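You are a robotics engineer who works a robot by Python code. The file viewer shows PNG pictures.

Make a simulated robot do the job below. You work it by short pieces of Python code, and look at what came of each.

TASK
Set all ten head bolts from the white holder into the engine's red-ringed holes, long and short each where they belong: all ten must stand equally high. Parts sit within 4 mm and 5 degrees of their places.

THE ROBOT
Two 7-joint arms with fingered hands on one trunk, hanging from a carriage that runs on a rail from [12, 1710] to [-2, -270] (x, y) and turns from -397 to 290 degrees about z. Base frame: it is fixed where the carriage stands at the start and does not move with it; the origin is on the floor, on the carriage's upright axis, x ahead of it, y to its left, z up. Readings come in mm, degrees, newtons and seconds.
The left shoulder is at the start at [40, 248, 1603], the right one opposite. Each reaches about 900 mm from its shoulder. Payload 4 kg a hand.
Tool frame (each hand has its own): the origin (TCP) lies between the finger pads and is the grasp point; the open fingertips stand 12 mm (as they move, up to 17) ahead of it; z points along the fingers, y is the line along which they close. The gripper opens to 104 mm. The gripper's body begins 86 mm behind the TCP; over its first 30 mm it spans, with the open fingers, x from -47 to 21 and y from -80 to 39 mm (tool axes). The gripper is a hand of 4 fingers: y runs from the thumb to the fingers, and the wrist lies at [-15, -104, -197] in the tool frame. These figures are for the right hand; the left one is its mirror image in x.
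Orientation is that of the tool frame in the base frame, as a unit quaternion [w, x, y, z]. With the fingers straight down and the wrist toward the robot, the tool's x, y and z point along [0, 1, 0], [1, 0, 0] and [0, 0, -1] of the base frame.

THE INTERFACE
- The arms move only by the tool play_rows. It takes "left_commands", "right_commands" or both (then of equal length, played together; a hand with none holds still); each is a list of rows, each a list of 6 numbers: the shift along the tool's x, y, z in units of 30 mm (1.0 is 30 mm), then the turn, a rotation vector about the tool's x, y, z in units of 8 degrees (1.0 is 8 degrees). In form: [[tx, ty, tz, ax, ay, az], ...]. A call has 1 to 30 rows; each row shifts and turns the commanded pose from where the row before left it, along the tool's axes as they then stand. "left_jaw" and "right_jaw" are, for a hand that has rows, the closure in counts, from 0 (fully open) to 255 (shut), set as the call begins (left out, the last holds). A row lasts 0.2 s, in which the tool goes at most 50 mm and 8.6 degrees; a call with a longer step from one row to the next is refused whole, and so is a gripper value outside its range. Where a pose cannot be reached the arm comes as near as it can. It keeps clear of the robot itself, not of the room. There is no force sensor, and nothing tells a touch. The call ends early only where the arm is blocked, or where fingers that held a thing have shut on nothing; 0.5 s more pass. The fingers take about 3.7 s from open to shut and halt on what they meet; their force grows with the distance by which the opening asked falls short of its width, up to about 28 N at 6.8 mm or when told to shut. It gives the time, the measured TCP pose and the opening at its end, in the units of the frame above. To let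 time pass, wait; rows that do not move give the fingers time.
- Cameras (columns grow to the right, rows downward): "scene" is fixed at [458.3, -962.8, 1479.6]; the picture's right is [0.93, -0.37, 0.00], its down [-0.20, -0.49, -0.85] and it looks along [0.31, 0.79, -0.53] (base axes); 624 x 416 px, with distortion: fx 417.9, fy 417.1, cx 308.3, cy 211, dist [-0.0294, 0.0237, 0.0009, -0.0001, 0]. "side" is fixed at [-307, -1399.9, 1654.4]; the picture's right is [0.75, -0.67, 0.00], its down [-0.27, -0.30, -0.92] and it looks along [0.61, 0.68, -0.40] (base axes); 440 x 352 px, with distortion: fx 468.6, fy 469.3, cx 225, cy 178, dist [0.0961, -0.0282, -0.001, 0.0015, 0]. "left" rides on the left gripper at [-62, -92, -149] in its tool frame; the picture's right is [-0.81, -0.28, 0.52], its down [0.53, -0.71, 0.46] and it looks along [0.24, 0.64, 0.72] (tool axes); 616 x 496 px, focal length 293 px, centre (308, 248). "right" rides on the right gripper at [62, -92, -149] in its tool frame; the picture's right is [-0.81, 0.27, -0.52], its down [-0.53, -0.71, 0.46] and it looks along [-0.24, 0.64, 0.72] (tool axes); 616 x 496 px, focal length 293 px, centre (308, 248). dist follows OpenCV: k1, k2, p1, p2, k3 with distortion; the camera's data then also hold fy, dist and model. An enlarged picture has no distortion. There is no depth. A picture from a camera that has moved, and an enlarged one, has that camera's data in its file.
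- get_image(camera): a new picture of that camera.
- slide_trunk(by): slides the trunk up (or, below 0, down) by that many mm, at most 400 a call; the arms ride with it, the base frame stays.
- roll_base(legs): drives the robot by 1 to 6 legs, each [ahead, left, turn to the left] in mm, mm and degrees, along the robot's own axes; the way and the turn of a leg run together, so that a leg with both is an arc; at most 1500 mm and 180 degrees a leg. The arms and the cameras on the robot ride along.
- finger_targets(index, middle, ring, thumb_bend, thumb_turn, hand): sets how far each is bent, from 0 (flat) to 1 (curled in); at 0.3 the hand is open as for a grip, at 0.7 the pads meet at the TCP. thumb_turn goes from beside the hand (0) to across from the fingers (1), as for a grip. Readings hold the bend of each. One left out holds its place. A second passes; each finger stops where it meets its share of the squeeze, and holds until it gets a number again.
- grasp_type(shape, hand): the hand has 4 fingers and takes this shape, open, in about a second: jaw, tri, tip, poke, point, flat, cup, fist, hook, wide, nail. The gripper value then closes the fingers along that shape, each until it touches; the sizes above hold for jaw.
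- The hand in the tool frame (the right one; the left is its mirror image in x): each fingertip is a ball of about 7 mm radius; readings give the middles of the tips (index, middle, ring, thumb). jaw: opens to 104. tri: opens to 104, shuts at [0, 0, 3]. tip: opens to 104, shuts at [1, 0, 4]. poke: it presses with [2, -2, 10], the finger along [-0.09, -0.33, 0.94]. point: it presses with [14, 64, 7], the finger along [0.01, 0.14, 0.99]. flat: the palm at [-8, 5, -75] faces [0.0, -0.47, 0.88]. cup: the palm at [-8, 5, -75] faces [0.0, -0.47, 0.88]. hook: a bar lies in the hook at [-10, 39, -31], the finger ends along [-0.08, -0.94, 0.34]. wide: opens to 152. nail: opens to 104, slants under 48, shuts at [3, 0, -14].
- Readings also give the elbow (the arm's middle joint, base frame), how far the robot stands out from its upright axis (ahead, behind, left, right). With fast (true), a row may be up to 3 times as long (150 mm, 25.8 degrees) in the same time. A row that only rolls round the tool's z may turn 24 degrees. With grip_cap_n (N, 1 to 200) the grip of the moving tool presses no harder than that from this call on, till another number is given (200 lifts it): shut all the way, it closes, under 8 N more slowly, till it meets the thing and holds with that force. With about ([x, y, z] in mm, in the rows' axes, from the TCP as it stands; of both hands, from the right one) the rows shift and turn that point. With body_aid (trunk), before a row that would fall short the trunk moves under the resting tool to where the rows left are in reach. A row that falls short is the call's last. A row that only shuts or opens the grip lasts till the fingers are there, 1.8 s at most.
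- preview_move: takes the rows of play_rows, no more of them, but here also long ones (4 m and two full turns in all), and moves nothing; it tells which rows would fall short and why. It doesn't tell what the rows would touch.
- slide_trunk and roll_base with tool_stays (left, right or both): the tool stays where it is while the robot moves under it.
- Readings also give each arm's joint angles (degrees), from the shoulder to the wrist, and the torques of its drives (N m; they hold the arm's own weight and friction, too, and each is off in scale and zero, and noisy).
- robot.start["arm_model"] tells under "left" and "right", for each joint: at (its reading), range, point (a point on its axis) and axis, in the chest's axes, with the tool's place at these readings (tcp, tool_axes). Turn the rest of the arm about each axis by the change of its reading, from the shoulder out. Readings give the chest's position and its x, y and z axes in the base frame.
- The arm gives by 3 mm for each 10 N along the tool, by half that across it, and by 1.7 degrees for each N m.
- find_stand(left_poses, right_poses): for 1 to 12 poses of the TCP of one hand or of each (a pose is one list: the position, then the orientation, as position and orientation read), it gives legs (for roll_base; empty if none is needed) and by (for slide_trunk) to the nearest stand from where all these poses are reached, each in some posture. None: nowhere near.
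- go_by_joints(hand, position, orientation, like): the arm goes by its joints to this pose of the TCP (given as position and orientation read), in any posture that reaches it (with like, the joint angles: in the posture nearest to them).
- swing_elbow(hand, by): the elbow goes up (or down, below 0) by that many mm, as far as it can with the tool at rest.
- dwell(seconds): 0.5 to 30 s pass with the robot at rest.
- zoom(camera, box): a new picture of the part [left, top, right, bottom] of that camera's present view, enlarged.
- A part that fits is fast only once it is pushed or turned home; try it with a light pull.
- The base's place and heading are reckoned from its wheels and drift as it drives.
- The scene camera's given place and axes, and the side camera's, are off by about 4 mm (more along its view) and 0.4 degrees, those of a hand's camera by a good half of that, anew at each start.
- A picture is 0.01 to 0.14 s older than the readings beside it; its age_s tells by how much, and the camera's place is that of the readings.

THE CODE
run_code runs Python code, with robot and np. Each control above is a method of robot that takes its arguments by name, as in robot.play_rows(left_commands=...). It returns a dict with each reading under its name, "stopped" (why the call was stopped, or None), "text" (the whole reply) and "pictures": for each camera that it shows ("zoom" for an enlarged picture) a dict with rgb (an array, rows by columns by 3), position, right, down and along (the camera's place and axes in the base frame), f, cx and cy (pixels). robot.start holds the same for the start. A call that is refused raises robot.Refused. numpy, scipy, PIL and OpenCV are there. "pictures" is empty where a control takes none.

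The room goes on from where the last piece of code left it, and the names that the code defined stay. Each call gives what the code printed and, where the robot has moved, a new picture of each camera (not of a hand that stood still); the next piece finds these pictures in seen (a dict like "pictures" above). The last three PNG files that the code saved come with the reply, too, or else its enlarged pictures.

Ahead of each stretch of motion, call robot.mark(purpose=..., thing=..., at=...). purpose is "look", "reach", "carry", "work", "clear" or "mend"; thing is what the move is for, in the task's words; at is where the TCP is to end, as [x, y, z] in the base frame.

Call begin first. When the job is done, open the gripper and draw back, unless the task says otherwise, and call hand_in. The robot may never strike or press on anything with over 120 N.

Request:
begin()

```text
The code runs in /workdir/runs/start0.
time_s: 0.0
left_position: [576.7, -3.3, 1140.6]
left_orientation: [0.0, 0.707, 0.707, 0.0]
left_gripper_width: 103.6
left_shape: jaw
left_bend: [0.3, 0.3, 0.3, 0.3, 0.97]
left_fingertips: [[-5.7, 58.0, 2.8], [10.7, 59.2, 4.0], [28.2, 60.1, -0.2], [0.4, -58.9, 2.2]]
left_joint angles: [39.8, 12.2, -64.1, 79.4, 8.3, -69.8, 61.6]
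left_joint torques: [15.96, -1.7, 5.99, 5.37, -0.53, 0.2, 0.09]
left_elbow: [254.8, 290.6, 1362.7]
right_position: [442.2, -459.0, 1184.0]
right_orientation: [0.0, 0.707, 0.707, 0.0]
right_gripper_width: 103.8
right_shape: jaw
right_bend: [0.3, 0.3, 0.3, 0.3, 0.97]
right_fingertips: [[5.3, 57.6, 2.7], [-11.1, 59.7, 4.3], [-28.5, 59.4, 0.1], [0.2, -58.5, 1.3]]
right_joint angles: [-39.8, 93.0, 1.3, 111.2, 36.3, -24.9, 59.4]
right_joint torques: [6.45, 12.72, 8.9, 1.98, -0.14, 0.29, 0.16]
right_elbow: [74.4, -575.1, 1596.4]
trunk travel left (down, up): [-725.0, 38.0]
robot x, y, heading: [0.8, -1.0, -0.0]
stands out: [652.0, 94.0, 368.0, 638.0]
chest position: [-0.8, -0.1, 1603.6]
chest axes: [[1.0, 0.0, 0.0], [0.0, 1.0, 0.0], [0.0, 0.0, 1.0]]
at 0 s; pictures: scene, right, left, side
```

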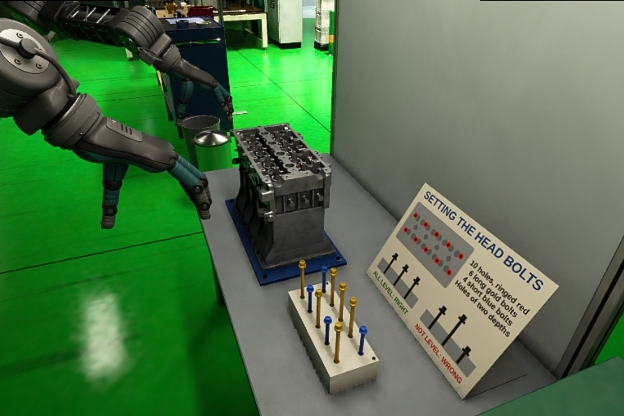

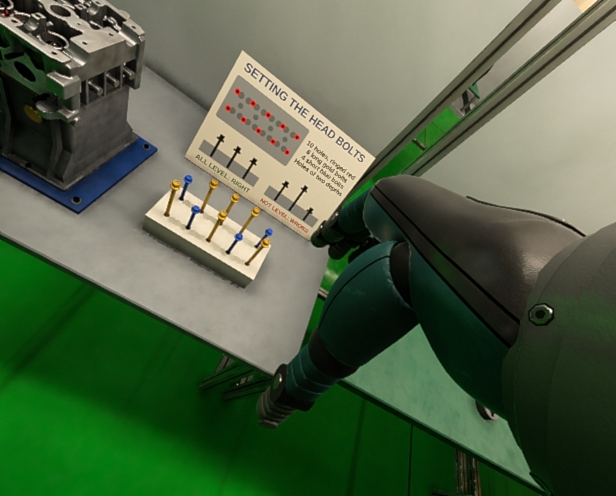

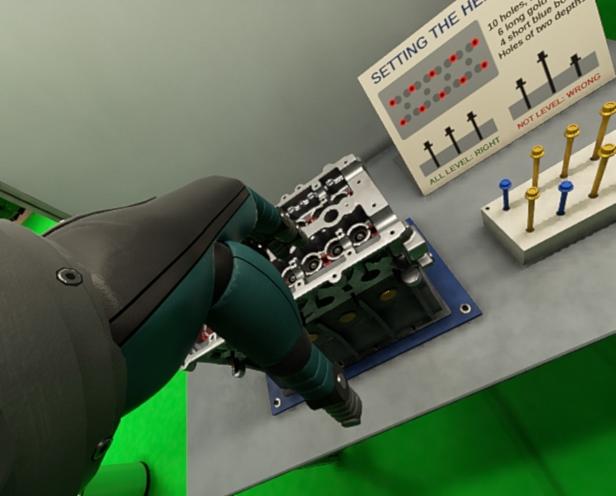

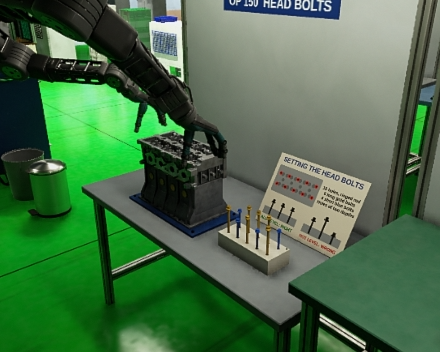

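```python
from PIL import Image
import json
print(robot.start.keys())
print(robot.start['arm_model'])
for k,p in robot.start['pictures'].items():
    print(k,{a:(b if a!='rgb' else b.shape) for a,b in p.items()})
z1=robot.zoom(camera='scene',box=[220,110,350,220])
z2=robot.zoom(camera='scene',box=[270,250,400,400])
z3=robot.zoom(camera='scene',box=[360,170,570,400])
for z in (z1,z2,z3):
    print({a:(b if a!='rgb' else b.shape) for a,b in z['pictures']['zoom'].items()})
print(z1['text'])
```

```text
dict_keys(['stopped', 'text', 'time_s', 'left_position', 'left_orientation', 'left_gripper_width', 'left_shape', 'left_bend', 'left_fingertips', 'left_joint angles', 'left_joint torques', 'left_elbow', 'right_position', 'right_orientation', 'right_gripper_width', 'right_shape', 'right_bend', 'right_fingertips', 'right_joint angles', 'right_joint torques', 'right_elbow', 'trunk travel left (down, up)', 'robot x, y, heading', 'stands out', 'chest position', 'chest axes', 'pictures', 'arm_model'])
{'left': {'at': [39.8, 12.19, -64.13, 79.42, 8.33, -69.84, 61.61], 'range': [[-66.0, 170.0], [-23.0, 147.0], [-147.0, 147.0], [2.0, 144.0], [-164.0, 164.0], [-115.0, 115.0], [-172.0, 172.0]], 'point': [[40.0, 176.5, 0.0], [40.0, 248.3, 0.0], [100.9, 268.8, -73.1], [257.1, 289.7, -239.6], [336.8, 208.2, -263.8], [471.6, 10.8, -265.4], [504.7, 10.8, -309.3]], 'axis': [[0.0, -1.0, 0.0], [0.7683, 0.0, 0.6401], [-0.6256, -0.2111, 0.751], [-0.6323, -0.4266, -0.6467], [-0.564, 0.8258, 0.0068], [-0.7026, -0.4755, -0.5294], [-0.6017, -0.0002, 0.7987]], 'slides': [False, False, False, False, False, False, False], 'tcp': [576.1, -4.2, -462.7], 'tool_axes': [[-0.0002, 1.0, 0.0001], [1.0, 0.0002, -0.0001], [-0.0001, 0.0001, -1.0]]}, 'right': {'at': [-39.82, 92.98, 1.27, 111.15, 36.34, -24.86, 59.36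], 'range': [[-66.0, 170.0], [-23.0, 147.0], [-147.0, 147.0], [2.0, 144.0], [-164.0, 164.0], [-115.0, 115.0], [-172.0, 172.0]], 'point': [[40.0, -176.5, 0.0], [40.0, -248.3, 0.0], [43.2, -345.5, 3.9], [74.9, -572.3, -6.2], [165.2, -560.3, -79.0], [336.7, -473.9, -221.3], [369.8, -473.9, -265.3]], 'axis': [[0.0, -1.0, 0.0], [-0.7681, 0.0, 0.6404], [0.0333, -0.9986, 0.0399], [0.6223, 0.0519, 0.7811], [0.7174, 0.3614, -0.5956], [0.6869, -0.5098, 0.518], [0.602, -0.0003, -0.7985]], 'slides': [False, False, False, False, False, False, False], 'tcp': [441.1, -458.9, -418.6], 'tool_axes': [[0.0003, 1.0, -0.0001], [1.0, -0.0003, 0.0002], [0.0002, -0.0001, -1.0]]}}
scene {'position': array([ 458.3, -962.8, 1479.6]), 'right': array([ 0.9298, -0.3681,  0.    ]), 'down': array([-0.1959, -0.4949, -0.8466]), 'along': array([ 0.3117,  0.7871, -0.5322]), 'f': 417.9, 'cx': 308.3, 'cy': 211.0, 'fy': 417.1, 'dist': array([-0.0294,  0.0237,  0.0009, -0.0001,  0.    ]), 'model': 'radial', 'age_s': 0.106, 'rgb': (416, 624, 3)}
right {'position': array([ 348.7, -396.5, 1334.3]), 'right': array([ 0.2751, -0.8094,  0.5189]), 'down': array([-0.7139, -0.5335, -0.4535]), 'along': array([ 0.6439, -0.2457, -0.7246]), 'f': 292.6, 'cx': 308.0, 'cy': 248.0, 'age_s': 0.126, 'rgb': (496, 616, 3)}
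left {'position': array([ 485.1,  -65.8, 1289. ]), 'right': array([-0.2754, -0.8097, -0.5181]), 'down': array([-0.713 ,  0.5336, -0.4548]), 'along': array([ 0.6448,  0.2441, -0.7244]), 'f': 292.6, 'cx': 308.0, 'cy': 248.0, 'age_s': 0.133, 'rgb': (496, 616, 3)}
side {'position': array([ -307. , -1399.9,  1654.4]), 'right': array([ 0.7466, -0.6652,  0.    ]), 'down': array([-0.2669, -0.2995, -0.916 ]), 'along': array([ 0.6094,  0.6839, -0.4012]), 'f': 468.6, 'cx': 225.0, 'cy': 178.0, 'fy': 469.3, 'dist': array([ 0.0961, -0.0282, -0.001 ,  0.0015,  0.    ]), 'model': 'radial', 'age_s': 0.112, 'rgb': (352, 440, 3)}
{'position': array([ 458.3, -962.8, 1479.6]), 'right': array([ 0.9298, -0.3681,  0.    ]), 'down': array([-0.1959, -0.4949, -0.8466]), 'along': array([ 0.3117,  0.7871, -0.5322]), 'f': 1564.5, 'cx': 399.4, 'cy': 379.9, 'age_s': 0.106, 'rgb': (414, 624, 3)}
{'position': array([ 458.3, -962.8, 1479.6]), 'right': array([ 0.9298, -0.3681,  0.    ]), 'down': array([-0.1959, -0.4949, -0.8466]), 'along': array([ 0.3117,  0.7871, -0.5322]), 'f': 1144.5, 'cx': 238.4, 'cy': -107.2, 'age_s': 0.106, 'rgb': (414, 624, 3)}
{'position': array([ 458.3, -962.8, 1479.6]), 'right': array([ 0.9298, -0.3681,  0.    ]), 'down': array([-0.1959, -0.4949, -0.8466]), 'along': array([ 0.3117,  0.7871, -0.5322]), 'f': 744.6, 'cx': 50.2, 'cy': 73.9, 'age_s': 0.106, 'rgb': (414, 624, 3)}
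3.74 times; it has an f, cx and cy of its own
at 0 s; pictures: 002_zoom.png, 003_zoom.png, 004_zoom.png
```

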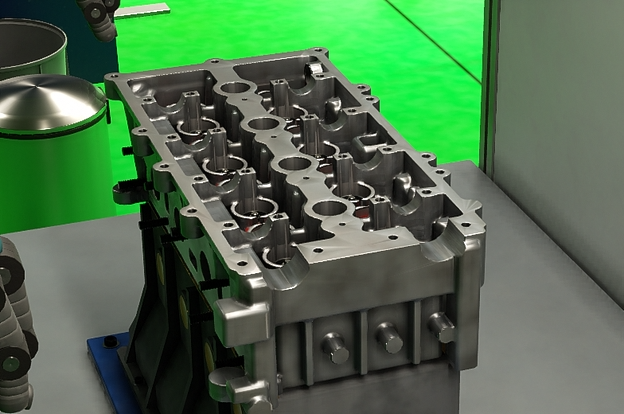

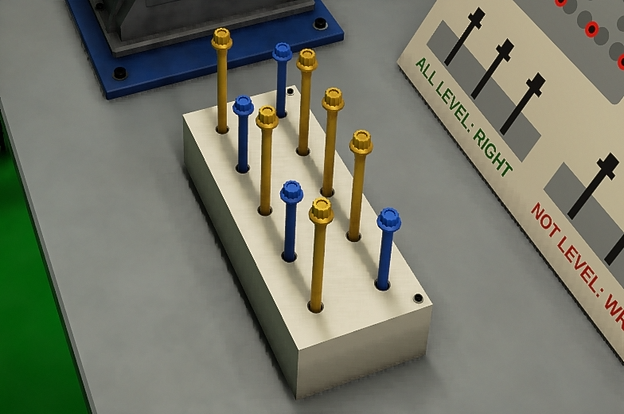

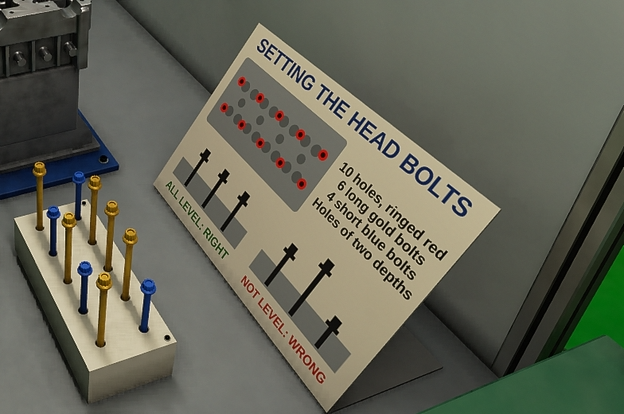

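```python
Z={}
def zoom(cam,box,name=None):
    z=robot.zoom(camera=cam,box=[int(b) for b in box])['pictures']['zoom']
    if name: Z[name]=z
    return z
Z['s_eng']=z1['pictures']['zoom'];Z['s_hold']=z2['pictures']['zoom']
a=zoom('left',[260,140,440,310],'l_eng')
b=zoom('right',[0,0,160,128],'r_eng')
c=zoom('left',[360,0,616,200],'l_sign')
```

```text
at 0 s; pictures: 005_zoom.png, 006_zoom.png, 007_zoom.png
```

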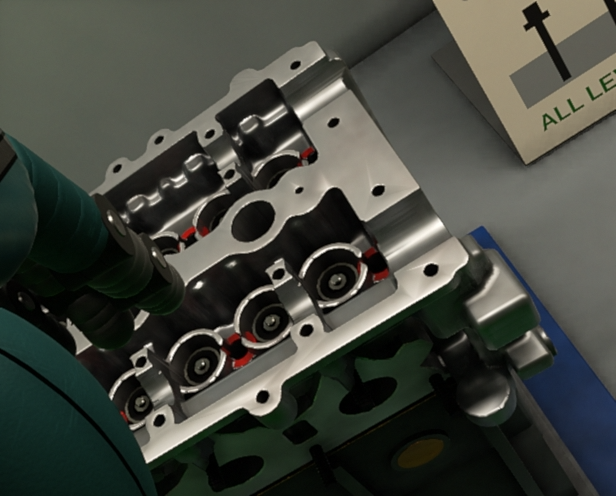

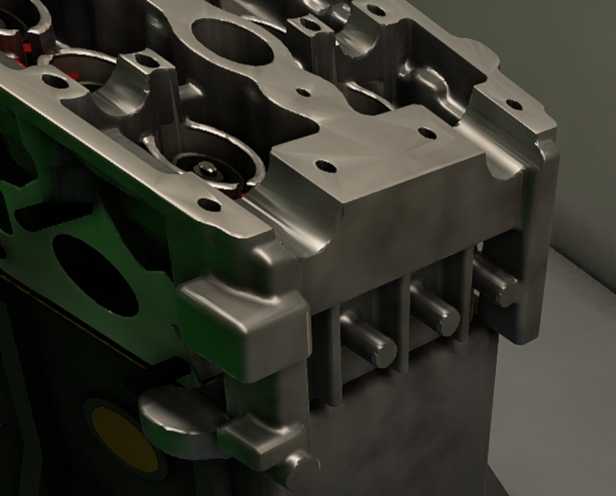

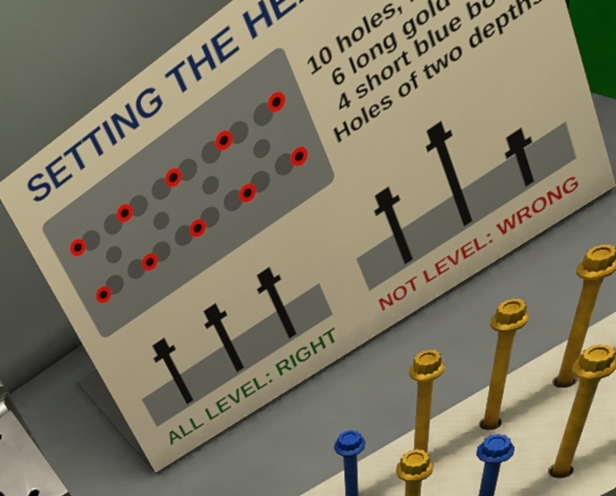

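```python
import cv2
from scipy.spatial.transform import Rotation as Rot
from scipy.optimize import least_squares
def ray(p,u,v):
    x=(u-p['cx'])/p['f']; y=(v-p['cy'])/p.get('fy',p['f'])
    if 'dist' in p:
        K=np.array([[p['f'],0,p['cx']],[0,p['fy'],p['cy']],[0,0,1]])
        x,y=cv2.undistortPoints(np.array([[[u,v]]],float),K,np.array(p['dist']))[0,0]
    d=np.array(p['right'])*x+np.array(p['down'])*y+np.array(p['along'])
    return np.array(p['position'],float),d/np.linalg.norm(d)
def proj(p,X):
    X=np.atleast_2d(np.array(X,float))-p['position']
    c=np.stack([X@p['right'],X@p['down'],X@p['along']],1)
    if 'dist' in p:
        K=np.array([[p['f'],0,p['cx']],[0,p['fy'],p['cy']],[0,0,1]])
        r=cv2.projectPoints(c,np.zeros(3),np.zeros(3),K,np.array(p['dist']))[0][:,0]
    else:
        r=np.stack([c[:,0]/c[:,2]*p['f']+p['cx'],c[:,1]/c[:,2]*p['f']+p['cy']],1)
    return r[0] if len(r)==1 else r
def tri(obs):
    A=np.zeros((3,3));b=np.zeros(3);rs=[]
    for p,u,v in obs:
        o,d=ray(p,u,v);M=np.eye(3)-np.outer(d,d);A+=M;b+=M@o;rs.append((o,d))
    X=np.linalg.solve(A,b)
    return X,[float(np.linalg.norm(np.cross(X-o,d))) for o,d in rs]
def onz(p,u,v,z):
    o,d=ray(p,u,v);return o+d*(z-o[2])/d[2]
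np.set_printoptions(precision=2,suppress=True,linewidth=160)
zoom('right',[135,165,290,295],'r_hold')
zoom('left',[476,90,616,270],'l_hold')
zoom('side',[205,195,305,280],'d_hold')
```

```text
at 0 s; pictures: 008_zoom.png, 009_zoom.png, 010_zoom.png
```

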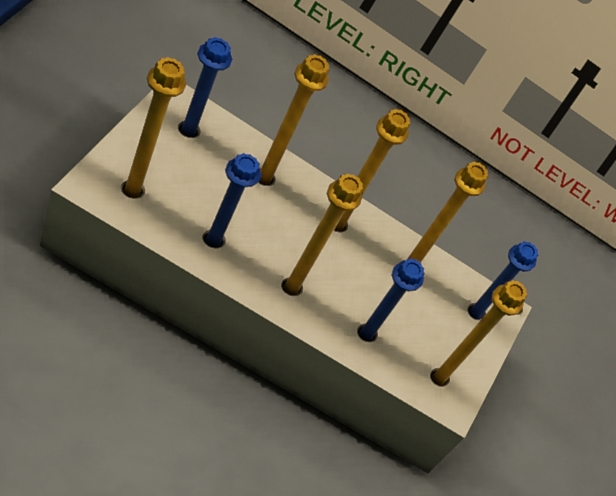

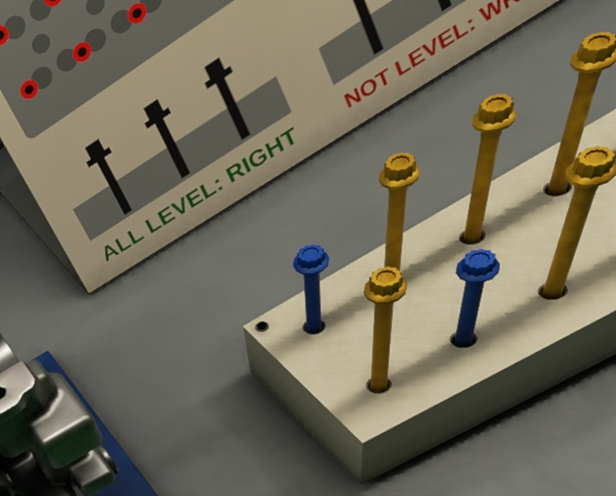

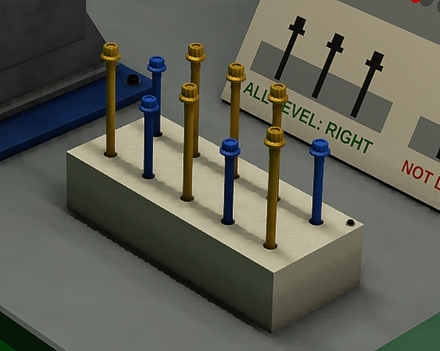

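```python
heads={
'N0':dict(s_hold=(221,33),r_hold=(169,68),l_hold=(386,276),d_hold=(111,47)),
'N1':dict(s_hold=(243,101),r_hold=(246,163),l_hold=(480,259),d_hold=(149,98)),
'N2':dict(s_hold=(266,112),r_hold=(348,184),l_hold=(597,157),d_hold=(189,86)),
'N3':dict(s_hold=(292,187),r_hold=(411,268),d_hold=(230,142)),
'N4':dict(s_hold=(322,205),r_hold=(514,291),d_hold=(276,130)),
'F0':dict(s_hold=(282,47),r_hold=(216,46),l_hold=(311,253),d_hold=(156,60)),
'F1':dict(s_hold=(307,54),r_hold=(315,65),l_hold=(400,162),d_hold=(196,47)),
'F2':dict(s_hold=(334,93),r_hold=(397,119),l_hold=(497,103),d_hold=(236,66)),
'F3':dict(s_hold=(362,136),r_hold=(475,172),l_hold=(597,42),d_hold=(279,87)),
'F4':dict(s_hold=(390,214),r_hold=(526,250),d_hold=(320,142))}
for k,v in heads.items():
    X,e=tri([(Z[n],*uv) for n,uv in v.items()])
    X2,e2=tri([(Z[n],*uv) for n,uv in v.items() if n!='d_hold'])
    print(k,X,np.array(e),X2,np.array(e2))
holes={
'N0':dict(s_hold=(222,130),r_hold=(133,189),l_hold=(379,385)),
'N1':dict(s_hold=(243,169),r_hold=(214,239),l_hold=(464,340)),
'N2':dict(s_hold=(265,211),r_hold=(292,287),l_hold=(552,292)),
'N3':dict(s_hold=(289,257),r_hold=(368,333)),
'N4':dict(s_hold=(316,307),r_hold=(440,377)),
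'F0':dict(s_hold=(281,114),r_hold=(189,130),l_hold=(314,327)),
'F4':dict(s_hold=(382,286),r_hold=(477,312)),
'c1':dict(s_hold=(183,115),r_hold=(51,189),l_hold=(363,442)),
'c1b':dict(s_hold=(186,164),r_hold=(41,244),l_hold=(361,481)),
'c2':dict(s_hold=(298,349),r_hold=(465,437)),
'c3':dict(s_hold=(433,302),r_hold=(532,309)),
}
for k,v in holes.items():
    X,e=tri([(Z[n],*uv) for n,uv in v.items()])
    print(k,X,np.array(e))
eng={
'h1':dict(s_eng=(242,264),l_eng=(431,270),r_eng=(209,205)),
'h2':dict(s_eng=(318,250),l_eng=(377,190),r_eng=(326,166)),
'h3':dict(s_eng=(393,237),l_eng=(333,122),r_eng=(427,133)),
'h4':dict(s_eng=(466,224),l_eng=(295,65),r_eng=(514,104)),
'plug1':dict(s_eng=(329,208),l_eng=(253,221),r_eng=(232,42)),
'sm':dict(s_eng=(343,225),l_eng=(299,190),r_eng=(303,92)),
}
for k,v in eng.items():
    X,e=tri([(Z[n],*uv) for n,uv in v.items()])
    print(k,X,np.array(e), tri([(Z[n],*uv) for n,uv in v.items() if n!='s_eng']))
```

```text
N0 [ 719.79 -264.4   869.46] [2.63 3.52 2.23 2.46] [ 719.18 -263.92  869.01] [2.81 3.45 1.53]
N1 [ 719.37 -314.37  837.51] [1.73 3.63 3.06 3.22] [ 719.01 -313.97  836.06] [2.64 3.3  1.85]
N2 [ 718.63 -364.08  869.33] [1.4  3.19 2.89 3.42] [ 718.19 -363.72  867.93] [2.25 2.85 1.66]
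N3 [ 717.13 -416.38  840.17] [1.47 2.64 1.72] [ 716.63 -415.69  839.52] [1.93 1.93]
N4 [ 717.   -466.73  872.33] [1.23 3.13 2.5 ] [ 716.36 -465.81  871.17] [1.97 1.97]
F0 [ 775.32 -264.59  837.35] [2.67 3.46 2.23 2.12] [ 774.88 -264.22  836.82] [3.03 3.31 1.52]
F1 [ 775.39 -314.69  868.94] [2.57 3.73 2.6  2.91] [ 774.84 -314.25  868.12] [3.11 3.45 1.64]
F2 [ 775.22 -364.72  869.22] [2.23 3.6  2.82 2.98] [ 774.89 -364.43  868.02] [3.1  3.15 1.72]
F3 [ 775.36 -414.55  868.37] [2.21 3.74 3.01 3.67] [ 774.69 -414.08  867.27] [2.86 3.4  1.83]
F4 [ 772.69 -466.45  840.02] [1.55 3.06 2.12] [ 772.11 -465.7   839.16] [2.15 2.15]
N0 [ 719.23 -264.18  759.23] [2.69 3.78 1.95]
N1 [ 718.96 -314.15  758.56] [2.88 3.77 2.15]
N2 [ 718.67 -363.9   758.23] [2.85 4.03 2.35]
N3 [ 715.26 -417.37  765.02] [1.98 1.98]
N4 [ 715.55 -466.6   764.13] [1.98 1.98]
F0 [ 775.45 -264.74  758.65] [3.31 4.03 1.95]
F4 [ 770.53 -467.5   763.9 ] [1.69 1.69]
c1 [ 692.75 -234.08  759.85] [2.86 3.71 1.61]
c1b [ 694.01 -234.89  699.64] [2.32 3.35 1.43]
c2 [ 687.67 -495.9   766.38] [1.94 1.94]
c3 [ 796.32 -497.13  766.24] [3.38 3.38]
h1 [698.2  -72.64 990.55] [3.3  1.27 3.18] (array([701.02, -71.87, 985.07]), [0.038497463401831064, 0.03849746340197512])
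h2 [751.44 -72.82 990.61] [3.52 1.34 3.37] (array([755.22, -71.96, 984.79]), [0.0801225343823326, 0.0801225343827197])
h3 [805.2  -73.55 990.5 ] [3.68 1.4  3.25] (array([809.13, -72.82, 985.04]), [0.14440514779967897, 0.1444051477994273])
h4 [859.33 -73.87 990.26] [3.99 1.71 3.16] (array([863.47, -73.24, 984.96]), [0.004373850581256688, 0.00437385058125778])
plug1 [779.07 -15.76 990.87] [3.8  1.25 3.28] (array([782.69, -14.28, 985.27]), [0.2593553036825083, 0.2593553036827379])
sm [779.98 -42.37 990.06] [3.47 1.35 2.86] (array([783.03, -41.44, 985.18]), [0.037440905970454325, 0.03744090597019091])
at 0 s; pictures: none, as the robot has not moved
```

```python
zoom('left',[285,195,388,278],'l_eng6')
zoom('left',[170,305,273,388],'l_eng6b')
zoom('left',[490,140,593,223],'l_bolt6')
```

```text
at 0 s; pictures: 011_zoom.png, 012_zoom.png, 013_zoom.png
```

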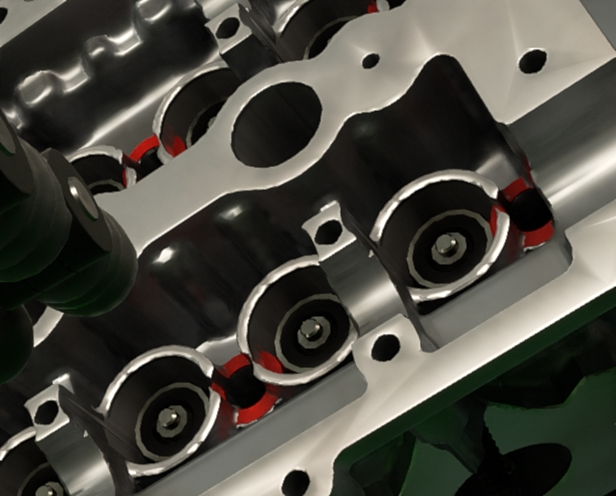

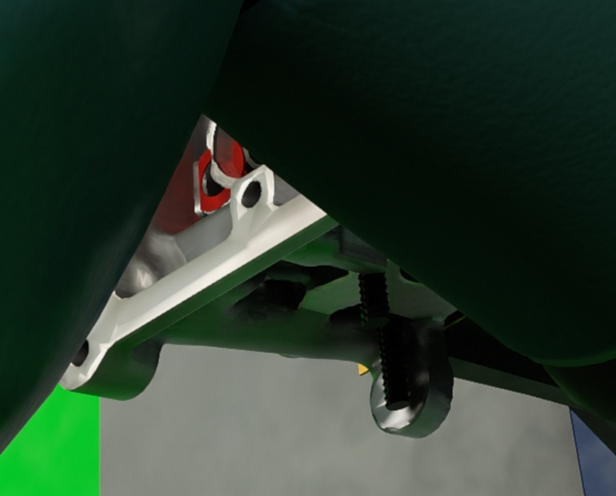

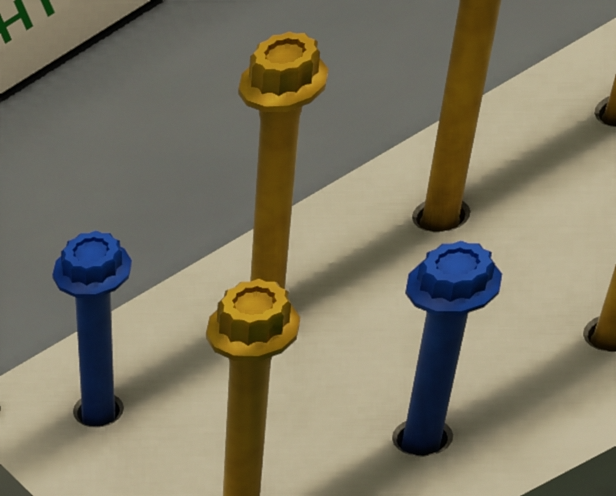

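```python
p=Z['l_bolt6']
def width(p,a,b,z): 
    A=onz(p,*a,z);B=onz(p,*b,z);return np.linalg.norm(A-B),(A+B)/2
print('flange',width(p,(207,329),(300,319),858))
print('head',width(p,(218,305),(291,296),868))
print('hole',width(p,(393,438),(452,435),758))
print('shank',width(p,(403,436),(443,439),758))
print('hole',width(p,(73,410),(123,408),758))
print('shank',width(p,(81,410),(114,410),758))
p=Z['l_eng6']
for z in (940,950,960):
    print(z,onz(p,245,388,z),onz(p,528,212,z),onz(p,155,163,z),onz(Z['l_eng6b'],217,175,z), width(p,(238,368),(252,409),z))
print(onz(p,276,124,986))
zoom('scene',[225,115,329,184],'s_eng6')
zoom('side',[130,120,230,200],'d_eng')
zoom('right',[0,0,103,83],'r_eng6')
```

```text
flange (np.float64(17.553736884524426), array([ 719.59, -262.89,  858.  ]))
head (np.float64(13.542176984569274), array([ 719.26, -262.55,  868.  ]))
hole (np.float64(12.184998874690702), array([ 719.  , -312.32,  758.  ]))
shank (np.float64(8.350612368979522), array([ 718.67, -312.21,  758.  ]))
hole (np.float64(12.40989575575751), array([ 775.45, -263.15,  758.  ]))
shank (np.float64(8.226066576390213), array([ 775.23, -262.87,  758.  ]))
940 [754.85  31.58 940.  ] [753.89 -52.31 940.  ] [841.79  29.95 940.  ] [757.92 285.55 940.  ] (np.float64(13.705303535460406), array([754.78,  31.63, 940.  ]))
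950 [747.13  28.79 950.  ] [746.19 -52.7  950.  ] [831.57  27.21 950.  ] [750.1  275.48 950.  ] (np.float64(13.312601428427259), array([747.06,  28.84, 950.  ]))
960 [739.4  26.  960. ] [738.49 -53.09 960.  ] [821.35  24.46 960.  ] [742.28 265.42 960.  ] (np.float64(12.919899321393883), array([739.33,  26.04, 960.  ]))
[782.31 -14.44 986.  ]
at 0 s; pictures: 014_zoom.png, 015_zoom.png, 016_zoom.png
```

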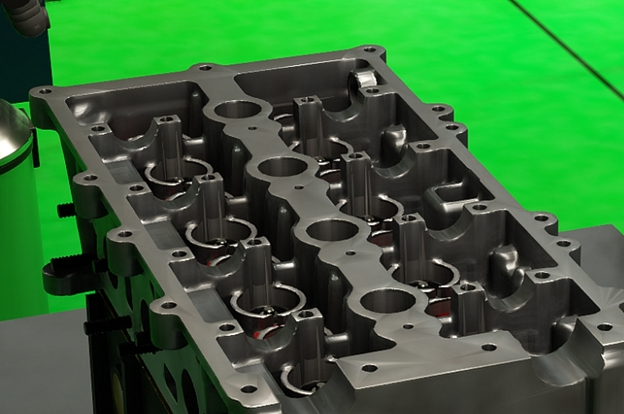

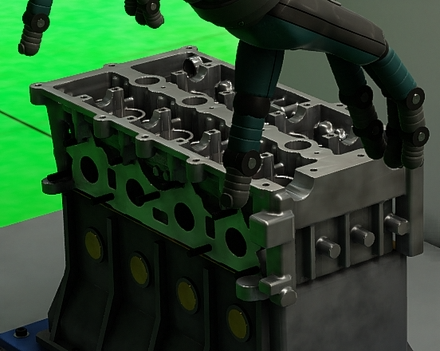

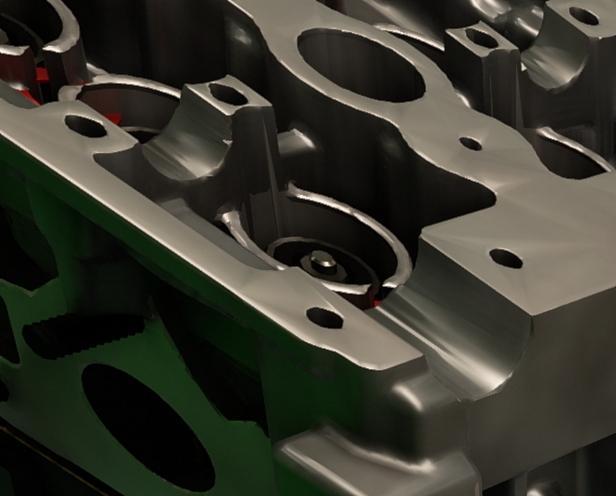

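```python
AM=robot.start['arm_model']
def fk(hand,q,full=False):
    m=AM[hand];R=np.eye(3);t=np.zeros(3);pts=[]
    for i in range(7):
        a=np.array(m['axis'][i],float);a/=np.linalg.norm(a);pt=np.array(m['point'][i],float)
        pts.append(R@pt+t)
        Ri=Rot.from_rotvec(a*np.radians(q[i]-m['at'][i])).as_matrix()
        t=R@(pt-Ri@pt)+t;R=R@Ri
    P=R@np.array(m['tcp'])+t;T=R@np.array(m['tool_axes']).T
    return (P,T,pts) if full else (P,T)
def Rz(d): return Rot.from_euler('z',d,degrees=True).as_matrix()
R0=np.array([[0,1,0],[1,0,0],[0,0,-1.]]).T
def down(yaw): return Rz(yaw)@R0
def ik(hand,P,T,q0):
    m=AM[hand];rg=np.array(m['range'])
    def f(q):
        p,t=fk(hand,q)
        return np.r_[p-P,Rot.from_matrix(t@T.T).as_rotvec()*300,(q-q0)*0.01]
    r=least_squares(f,np.clip(q0,rg[:,0]+1,rg[:,1]-1),bounds=(rg[:,0],rg[:,1]))
    return r.x,np.linalg.norm(r.fun[:6])
q0=np.array(AM['right']['at'])
tg=[(719,-264,866),(719,-465,866),(775,-465,834),(775,-264,834),(742,-53,1030),(826,-53,1160),(826,270,1030),(826,270,1160),(742,270,1160)]
for head,cy,dz,yaw in [(30,100,-200,20),(45,50,-200,20),(45,0,-200,0),(45,0,-250,20),(60,0,-200,0),(60,0,-200,30)]:
    print('stand',head,cy,dz,yaw)
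    for t in tg:
        Pc=Rz(-head)@(np.array(t)-[0,cy,1603+dz]);Tc=Rz(-head)@down(yaw)
        q,e=ik('right',Pc,Tc,q0)
        print('  ',t,q.round(0),round(e,1))
def quat(R):
    q=Rot.from_matrix(R).as_quat();return [float(q[3]),float(q[0]),float(q[1]),float(q[2])]
def mat(q): return Rot.from_quat([q[1],q[2],q[3],q[0]]).as_matrix()
print(robot.find_stand(right_poses=[list(map(float,t))+quat(down(0)) for t in tg])['text'])
```

```text
stand 30 100 -200 20
   (719, -264, 866) [ -4.  55.  -4.  59.  79. -32. -26.] 0.0
   (719, -465, 866) [ 23.  60. -47.  10. -31.  43.  96.] 30.2
   (775, -465, 834) [ 27.  58. -50.  10. -32.  36.  97.] 76.6
   (775, -264, 834) [ 32.  41.   9.  16.  68. -38. -62.] 0.1
   (742, -53, 1030) [-59. 120.  16.  90.  60. -17.  67.] 0.0
   (826, -53, 1160) [-60. 118.  37.  74.  98. -34.  21.] 0.0
   (826, 270, 1030) [-66. 147.  30.  81.  68. -22.  82.] 132.8
   (826, 270, 1160) [-66. 147.  42.  73.  86. -34.  59.] 74.8
   (742, 270, 1160) [-66. 147.  46.  82.  77. -41.  69.] 34.2
stand 45 50 -200 20
   (719, -264, 866) [-50.  81.  -5.  72.  39.   3.  63.] 0.0
   (719, -465, 866) [ -8.  64. -38.  11.  -2.  46.  90.] 4.5
   (775, -465, 834) [ -1.  62. -38.  10.  -8.  39.  92.] 49.2
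   (775, -264, 834) [  7.  73. -58.  48.  -2.  13. 103.] 0.0
   (742, -53, 1030) [-20. 106. -23. 101.  45. -22.  79.] 0.0
   (826, -53, 1160) [ -7. 101. -11.  87.  83. -39.  32.] 0.0
   (826, 270, 1030) [-66. 147.  17.  74.  79. -20.  84.] 68.4
   (826, 270, 1160) [-66. 147.  29.  61. 102. -35.  53.] 5.0
   (742, 270, 1160) [-60. 140.  35.  83.  79. -43.  75.] 0.0
stand 45 0 -200 0
   (719, -264, 866) [-42.  67.   5.  82.  27. -27.  72.] 0.0
   (719, -465, 866) [-48.  79. -16.  55.  41.  10.  79.] 0.0
   (775, -465, 834) [  8.  60. -52.  11. -10.  27. 116.] 4.0
   (775, -264, 834) [-14.  63. -14.  62.  41. -23.  51.] 0.0
   (742, -53, 1030) [-50. 104.  14. 102.  44. -46.  96.] 0.0
   (826, -53, 1160) [-36. 109.  16.  89.  69. -49.  69.] 0.0
   (826, 270, 1030) [-66. 147.  24.  76.  76. -35. 101.] 110.5
   (826, 270, 1160) [-66. 147.  37.  66.  85. -49.  83.] 53.5
   (742, 270, 1160) [-66. 147.  43.  76.  78. -58.  93.] 21.3
stand 45 0 -250 20
   (719, -264, 866) [-66.  72.  27.  86.  62. -14.  30.] 0.0
   (719, -465, 866) [-66.  72.  19.  54. -11.  26. 101.] 0.0
   (775, -465, 834) [  6.  65. -45.  11. -12.  43.  99.] 4.1
   (775, -264, 834) [-26.  66.   2.  66.  81. -21.  -4.] 0.0
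   (742, -53, 1030) [-19. 107. -14. 104.  56. -31.  70.] 0.0
   (826, -53, 1160) [-26. 101.  17.  88.  80. -49.  35.] 0.0
   (826, 270, 1030) [-66. 147.  25.  71.  85. -27.  75.] 70.1
   (826, 270, 1160) [-66. 147.  40.  59.  97. -43.  53.] 23.2
   (742, 270, 1160) [-61. 146.  41.  74.  87. -49.  68.] 0.0
stand 60 0 -200 0
   (719, -264, 866) [-66.  48.  32.  84.  29. -22.  64.] 0.0
   (719, -465, 866) [-66.  52.  24.  48. -18.  16. 115.] 0.0
   (775, -465, 834) [-26.  59. -31.  10.  14.  30. 105.] 12.8
   (775, -264, 834) [-53.  61.  12.  65.  36. -13.  69.] 0.0
   (742, -53, 1030) [-57.  57.  44. 110.  33. -62.  67.] 0.0
   (826, -53, 1160) [ -1. 127. -47.  98.  80. -25.  80.] 0.0
   (826, 270, 1030) [-66. 147.   2.  70.  94. -28. 100.] 33.2
   (826, 270, 1160) [-62. 132.  31.  67.  83. -54.  83.] 0.0
   (742, 270, 1160) [-53. 130.  27.  87.  75. -60.  99.] 0.0
stand 60 0 -200 30
   (719, -264, 866) [-66.  50.  31.  74. -58.  15. 131.] 0.0
   (719, -465, 866) [-37.  58. -22.  10.  16.  54.  78.] 6.0
   (775, -465, 834) [-31.  58. -12.  10.  -0.  46.  81.] 48.3
   (775, -264, 834) [-44.  73. -18.  51.  30.  20.  72.] 0.0
   (742, -53, 1030) [-65.  56.  51. 105.  56. -42.  27.] 0.0
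   (826, -53, 1160) [ 26. 118. -61.  93. 109. -23.  12.] 0.0
   (826, 270, 1030) [-66. 143.  -0.  69. 104.  -9.  64.] 22.0
   (826, 270, 1160) [-60. 123.  32.  70.  89. -38.  48.] 0.0
   (742, 270, 1160) [-47. 121.  23.  91.  74. -42.  69.] 0.0
legs: [[0.0, 0.0, 60.0]]
by: -400.0
at 0 s; pictures: scene, side
```

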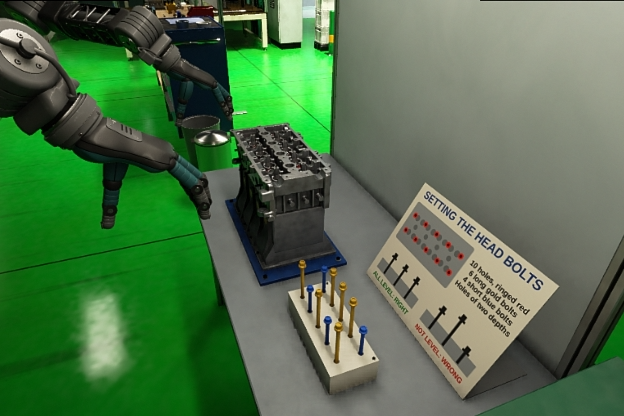

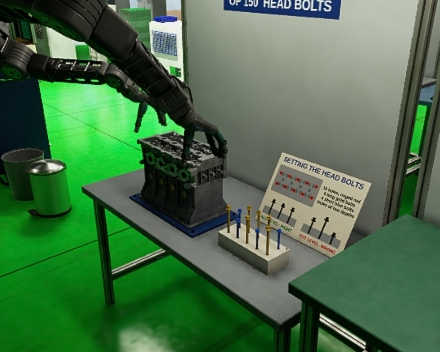

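```python
rg=np.array(AM['right']['range'])
def ik2(P,T,qs):
    best=None
    for q0_ in qs:
        q,e=ik('right',P,T,np.array(q0_,float))
        m=np.min(np.minimum(q-rg[:,0],rg[:,1]-q))
        sc=e*10-m
        if best is None or sc<best[0]: best=(sc,q,e,m)
    return best[1:]
qs=[[20,50,-30,70,0,-30,60],[40,40,-60,60,10,-50,60]]
for head,cy,dz,yaw in [(45,0,-300,0),(50,0,-280,0),(55,0,-280,0),(60,0,-300,0),(55,0,-350,0)]:
    print('stand',head,cy,dz,yaw)
    for t in tg+[(719,-264,1160)]:
        Pc=Rz(-head)@(np.array(t)-[0,cy,1603+dz]);Tc=Rz(-head)@down(yaw)
        q,e,m=ik2(Pc,Tc,qs)
        el=Rz(head)@fk('right',q,True)[2][3]+[0,cy,1603+dz]
        print('  ',t,q.round(0),round(e,1),round(m),el.round(0))
print('bin',onz(robot.start['pictures']['side'],52,212,0), 'table corners',onz(robot.start['pictures']['side'],82,186,700),onz(robot.start['pictures']['side'],279,325,700))
S=robot.start['pictures']
print('sign',tri([(S['scene'],426,182),(S['right'],242,50),(S['side'],283,153)]),tri([(S['scene'],559,286),(S['side'],371,183)]),tri([(S['scene'],367,272),(S['right'],185,156)]))
print('wall',onz(S['scene'],335,160,700))
```

```text
stand 45 0 -300 0
   (719, -264, 866) [ 36. 102. -87.  97.  26. -23. 100.] 0.0 45 [ 418. -391. 1334.]
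   (719, -465, 866) [ 25. 103. -98.  73.  66.  12.  66.] 0.0 44 [ 416. -392. 1341.]
   (775, -465, 834) [-24.  49.  47.  52.  63. -44. -20.] 0.0 42 [ 345. -373. 1115.]
   (775, -264, 834) [ 27.  92. -76.  81.  39. -18.  86.] 0.0 55 [ 445. -366. 1288.]
   (742, -53, 1030) [ 44.  91. -57. 108.  51. -64.  75.] 0.0 36 [ 452. -359. 1301.]
   (826, -53, 1160) [ 53.  79. -39.  89.  55. -80.  50.] 0.0 35 [ 483. -314. 1274.]
   (826, 270, 1030) [ 71.  22. -49.  37.  23. -72.  56.] 0.0 35 [ 486.   -8. 1219.]
   (826, 270, 1160) [ 81.  23. -47.  39.  24. -83.  50.] 0.0 32 [ 495.   -3. 1276.]
   (742, 270, 1160) [ 72.  30. -46.  68.  25. -98.  61.] 0.0 17 [ 505.  -46. 1230.]
   (719, -264, 1160) [  -3.   46.   58.  111.   34. -106.   10.] 0.0 9 [ 384. -321. 1094.]
stand 50 0 -280 0
   (719, -264, 866) [  43.  104. -101.   96.   13.  -20.  116.] 0.0 43 [ 438. -366. 1356.]
   (719, -465, 866) [  3. 100. -94.  69.  88.  24.  58.] 0.0 47 [ 462. -341. 1349.]
   (775, -465, 834) [  2.  88. -87.  47.  60.  22.  86.] 0.0 45 [ 465. -334. 1278.]
   (775, -264, 834) [ 28.  94. -87.  79.  20. -14. 112.] 0.0 53 [ 469. -334. 1316.]
   (742, -53, 1030) [ 45. 100. -65. 110.  50. -57.  81.] 0.0 34 [ 458. -345. 1352.]
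   (826, -53, 1160) [ 53.  92. -49.  93.  62. -71.  55.] 0.0 44 [ 478. -322. 1333.]
   (826, 270, 1030) [ 64.  32. -47.  48.  24. -74.  59.] 0.0 41 [ 505.  -24. 1216.]
   (826, 270, 1160) [ 74.  33. -46.  51.  26. -86.  54.] 0.0 29 [ 517.  -18. 1267.]
   (742, 270, 1160) [ 66.  39. -44.  76.  27. -99.  64.] 0.0 16 [ 521.  -54. 1234.]
   (719, -264, 1160) [  -9.   41.   69.  112.   32. -105.    6.] 0.0 10 [ 378. -298. 1096.]
stand 55 0 -280 0
   (719, -264, 866) [  38.  108. -104.   96.   -3.  -19.  138.] 0.0 34 [ 458. -333. 1375.]
   (719, -465, 866) [ -8.  98. -98.  68.  97.  34.  60.] 0.0 49 [ 492. -298. 1339.]
   (775, -465, 834) [-10.  86. -90.  45.  77.  29.  81.] 0.0 43 [ 485. -301. 1272.]
   (775, -264, 834) [  47.   98. -111.   80.    4.  -12.  131.] 0.0 36 [ 481. -313. 1327.]
   (742, -53, 1030) [ 47. 108. -72. 113.  51. -52.  84.] 0.0 31 [ 459. -331. 1381.]
   (826, -53, 1160) [  5.  57.  33.  96.  31. -96.  32.] 0.0 19 [ 480. -239. 1165.]
   (826, 270, 1030) [ 59.  42. -45.  57.  26. -77.  62.] 0.0 38 [ 523.  -36. 1209.]
   (826, 270, 1160) [ 70.  43. -43.  60.  28. -89.  56.] 0.0 26 [ 534.  -27. 1257.]
   (742, 270, 1160) [  62.   47.  -41.   82.   29. -101.   66.] 0.0 14 [ 535.  -59. 1233.]
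   (719, -264, 1160) [ -12.   38.   78.  113.   32. -107.    2.] 0.0 8 [ 385. -273. 1090.]
stand 60 0 -300 0
   (719, -264, 866) [  59.  119. -120.   99.    7.  -17.  119.] 0.0 27 [ 432. -343. 1358.]
   (719, -465, 866) [ -15.   97. -104.   68.  104.   43.   65.] 0.0 43 [ 515. -256. 1317.]
   (775, -465, 834) [-17.  87. -98.  47.  91.  37.  81.] 0.0 45 [ 505. -266. 1258.]
   (775, -264, 834) [  61.  107. -125.   83.    7.  -11.  125.] 0.0 22 [ 474. -311. 1322.]
   (742, -53, 1030) [-20.  36.  50. 116.  24. -91.  33.] 0.0 24 [ 385. -252. 1063.]
   (826, -53, 1160) [   4.   53.   46.   98.   25. -102.   24.] 0.0 13 [ 487. -197. 1127.]
   (826, 270, 1030) [ 55.  52. -42.  66.  30. -80.  64.] 0.0 35 [ 540.  -46. 1196.]
   (826, 270, 1160) [ 67.  52. -40.  67.  30. -93.  56.] 0.0 22 [ 549.  -30. 1240.]
   (742, 270, 1160) [  60.   56.  -38.   87.   33. -103.   67.] 0.0 12 [ 550.  -60. 1224.]
   (719, -264, 1160) [ -11.   39.   88.  112.   29. -111.   -4.] 0.0 4 [ 409. -241. 1073.]
stand 55 0 -350 0
   (719, -264, 866) [ 39. 119. -98. 104.  19. -17. 113.] 0.0 28 [ 423. -351. 1350.]
   (719, -465, 866) [  51.  119. -123.   77.   41.   13.   86.] 0.0 24 [ 402. -375. 1325.]
   (775, -465, 834) [ 124.  133. -120.   59.   82.  -40.  -17.] 0.0 14 [ 344. -386. 1126.]
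   (775, -264, 834) [ 31. 108. -92.  89.  22. -12. 114.] 0.0 39 [ 465. -323. 1315.]
   (742, -53, 1030) [-10.  44.  42. 115.  26. -98.  35.] 0.0 17 [ 414. -259. 1033.]
   (826, -53, 1160) [  15.   63.   29.   94.   33. -102.   30.] 0.0 13 [ 504. -230. 1132.]
   (826, 270, 1030) [ 64.  43. -44.  60.  27. -84.  59.] 0.0 31 [ 530.  -34. 1163.]
   (826, 270, 1160) [ 78.  41. -43.  57.  27. -94.  51.] 0.0 21 [ 535.  -11. 1220.]
   (742, 270, 1160) [  70.   45.  -41.   79.   29. -106.   61.] 0.0 9 [ 539.  -40. 1192.]
   (719, -264, 1160) [  -9.   48.   79.  111.   33. -115.    3.] 0.0 0 [ 426. -278. 1059.]
bin [ 818.31 1807.79    0.  ] table corners [560.1  616.04 700.  ] [ 544.7  -682.55  700.  ]
sign (array([1094.68, -187.7 ,  963.72]), [4.11923548314593, 3.631038748294299, 1.9914001380193906]) (array([1075.43, -613.71,  975.38]), [0.4779197879682459, 0.4779197879681471]) (array([ 938.61, -190.71,  712.02]), [3.4436713003833868, 3.4436713003833326])
wall [1177.04  536.29  700.  ]
at 0 s; pictures: none, as the robot has not moved
```

```python
LOG=[]
last=robot.start
def pose(r=None):
    r=r or last
    return np.array(r['right_position'],float),mat(r['right_orientation'])
for n in Z: Z[n]['pose']=pose(robot.start)
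def zoom(cam,box,name=None):
    z=robot.zoom(camera=cam,box=[int(round(b)) for b in box])['pictures']['zoom']
    z['pose']=pose();z['cam']=cam
    if name: Z[name]=z
    return z
zoom('right',[205,75,315,164],'r0_sign')
cmd=list(pose())
def show(r):
    print('t',r['time_s'],'stopped',r['stopped'],'pos',r['right_position'],'rot',np.degrees(Rot.from_matrix(mat(r['right_orientation'])@R0.T).as_rotvec()),'w',r['right_gripper_width'])
    print('  tips',np.array(r['right_fingertips']).tolist(),'bend',r['right_bend'])
    print('  q',r['right_joint angles'],'tau',r['right_joint torques'],'elbow',r['right_elbow'],'chest',r['chest position'])
def rows_from(poses,start=None):
    P,R=start or cmd;rows=[]
    for p,r in poses:
        rows.append([float(x) for x in np.r_[R.T@(p-P)/30,np.degrees(Rot.from_matrix(R.T@r).as_rotvec())/8]])
        P,R=p,r
    return rows
def line(P1,R1,n=None,start=None,step=40,ease=True):
    P,R=start or cmd;P1=np.array(P1,float)
    rv=Rot.from_matrix(R1@R.T).as_rotvec()
    if n is None:
        n=int(np.ceil(max(np.linalg.norm(P1-P)/step,np.degrees(np.linalg.norm(rv))/6)*(1.5 if ease else 1)));n=max(n,1)
    out=[]
    for i in range(1,n+1):
        s=i/n
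        if ease: s=s*s*(3-2*s)
        out.append((P+(P1-P)*s,Rot.from_rotvec(rv*s).as_matrix()@R))
    return out
def play(poses,jaw=None,quiet=False,**kw):
    global last,cmd
    rows=rows_from(poses)
    if jaw is not None: kw['right_jaw']=int(jaw)
    r=robot.play_rows(right_commands=rows,**kw)
    last=r;cmd=[poses[-1][0].copy(),poses[-1][1].copy()]
    LOG.append((cmd,{k:v for k,v in r.items() if k!='pictures'}))
    if not quiet:
        show(r);print('  meas-cmd',pose()[0]-cmd[0],np.degrees(Rot.from_matrix(pose()[1]@cmd[1].T).as_rotvec()))
    return r
path=line([719,-264,1215],R0)
print(robot.preview_move(right_commands=rows_from(path))['text'])
robot.mark(purpose='reach',thing='first long gold head bolt in the white holder',at=[719,-264,868])
last=robot.grasp_type(shape='tri',hand='right');show(last)
r=play(path,jaw=175)
print(r['text'])
```

```text
right hand would fall short: row 8, 9, 10, 11, 12, 13 (row 8: joint 1, 2 at its end (1 is at the shoulder); short by 24.0 mm and 0.0 degrees; another posture of the arm reaches the last pose; with body_aid the robot looks for a place from which the rows are in reach)
right fingertips at the last pose, as now bent (base frame): [[776.0, -258.0, 1213.0], [777.0, -275.0, 1212.0], [777.0, -292.0, 1216.0], [659.0, -264.0, 1214.0]]
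t 0.9 stopped None pos [442.2, -459.0, 1184.0] rot [0. 0. 0.] w 102.2
  tips [[8.4, 58.3, 2.5], [-8.7, 59.1, 4.3], [-25.0, -6.8, -49.7], [0.2, -58.5, 1.3]] bend [0.31, 0.3, 0.92, 0.3, 0.97]
  q [-39.8, 93.0, 1.3, 111.2, 36.3, -24.9, 59.4] tau [6.67, 12.32, 8.76, 2.01, -0.13, 0.29, 0.15] elbow [74.4, -575.1, 1596.4] chest [-0.8, -0.1, 1603.6]
t 3.0 stopped None pos [606.7, -339.8, 1203.0] rot [ 0.    0.   -0.08] w 32.1
  tips [[9.1, 23.5, 3.4], [-8.1, 23.2, 4.5], [-25.3, -6.2, -54.9], [0.6, -23.8, 2.7]] bend [0.57, 0.57, 0.95, 0.58, 1.0]
  q [-66.3, 146.9, 14.8, 91.5, 30.3, -14.6, 115.3] tau [14.61, 3.95, 5.79, -5.11, 0.01, -0.18, 0.09] elbow [302.6, -417.5, 1685.0] chest [-0.7, -0.1, 1603.1]
  meas-cmd [-112.3  -75.8  -12. ] [ 0.    0.   -0.08]
time_s: 3.0
left_position: [576.8, -3.4, 1140.7]
left_orientation: [0.0, 0.707, 0.707, 0.0]
left_gripper_width: 103.6
left_shape: jaw
left_bend: [0.3, 0.3, 0.3, 0.3, 0.97]
left_fingertips: [[-5.7, 58.0, 2.8], [10.7, 59.2, 4.0], [28.2, 60.1, -0.2], [0.4, -58.9, 2.2]]
left_joint angles: [39.8, 12.2, -64.1, 79.5, 8.3, -69.9, 61.6]
left_joint torques: [15.76, -1.85, 6.03, 5.28, -0.5, 0.25, 0.11]
left_elbow: [257.9, 289.2, 1365.6]
right_position: [606.7, -339.8, 1203.0]
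right_orientation: [0.0, 0.708, 0.707, 0.0]
right_gripper_width: 32.1
right_shape: tri
right_bend: [0.57, 0.57, 0.95, 0.58, 1.0]
right_fingertips: [[9.1, 23.5, 3.4], [-8.1, 23.2, 4.5], [-25.3, -6.2, -54.9], [0.6, -23.8, 2.7]]
right_joint angles: [-66.3, 146.9, 14.8, 91.5, 30.3, -14.6, 115.3]
right_joint torques: [14.61, 3.95, 5.79, -5.11, 0.01, -0.18, 0.09]
right_elbow: [302.6, -417.5, 1685.0]
right hand out of reach, approached as far as the arm can: row 8 (row 8: joint 1, 2 at its end (1 is at the shoulder); short by 23.0 mm and 0.0 degrees)
right joints allow a turn about the tool's z of: [0.0, -10.0]
trunk travel left (down, up): [-725.0, 38.0]
robot x, y, heading: [0.8, -1.0, -0.0]
stands out: [668.0, 94.0, 368.0, 494.0]
chest position: [-0.7, -0.1, 1603.1]
chest axes: [[1.0, -0.0001, 0.0], [0.0001, 1.0, 0.0], [0.0, 0.0, 1.0]]
at 3 s; pictures: scene, right, side, 019_zoom.png
```

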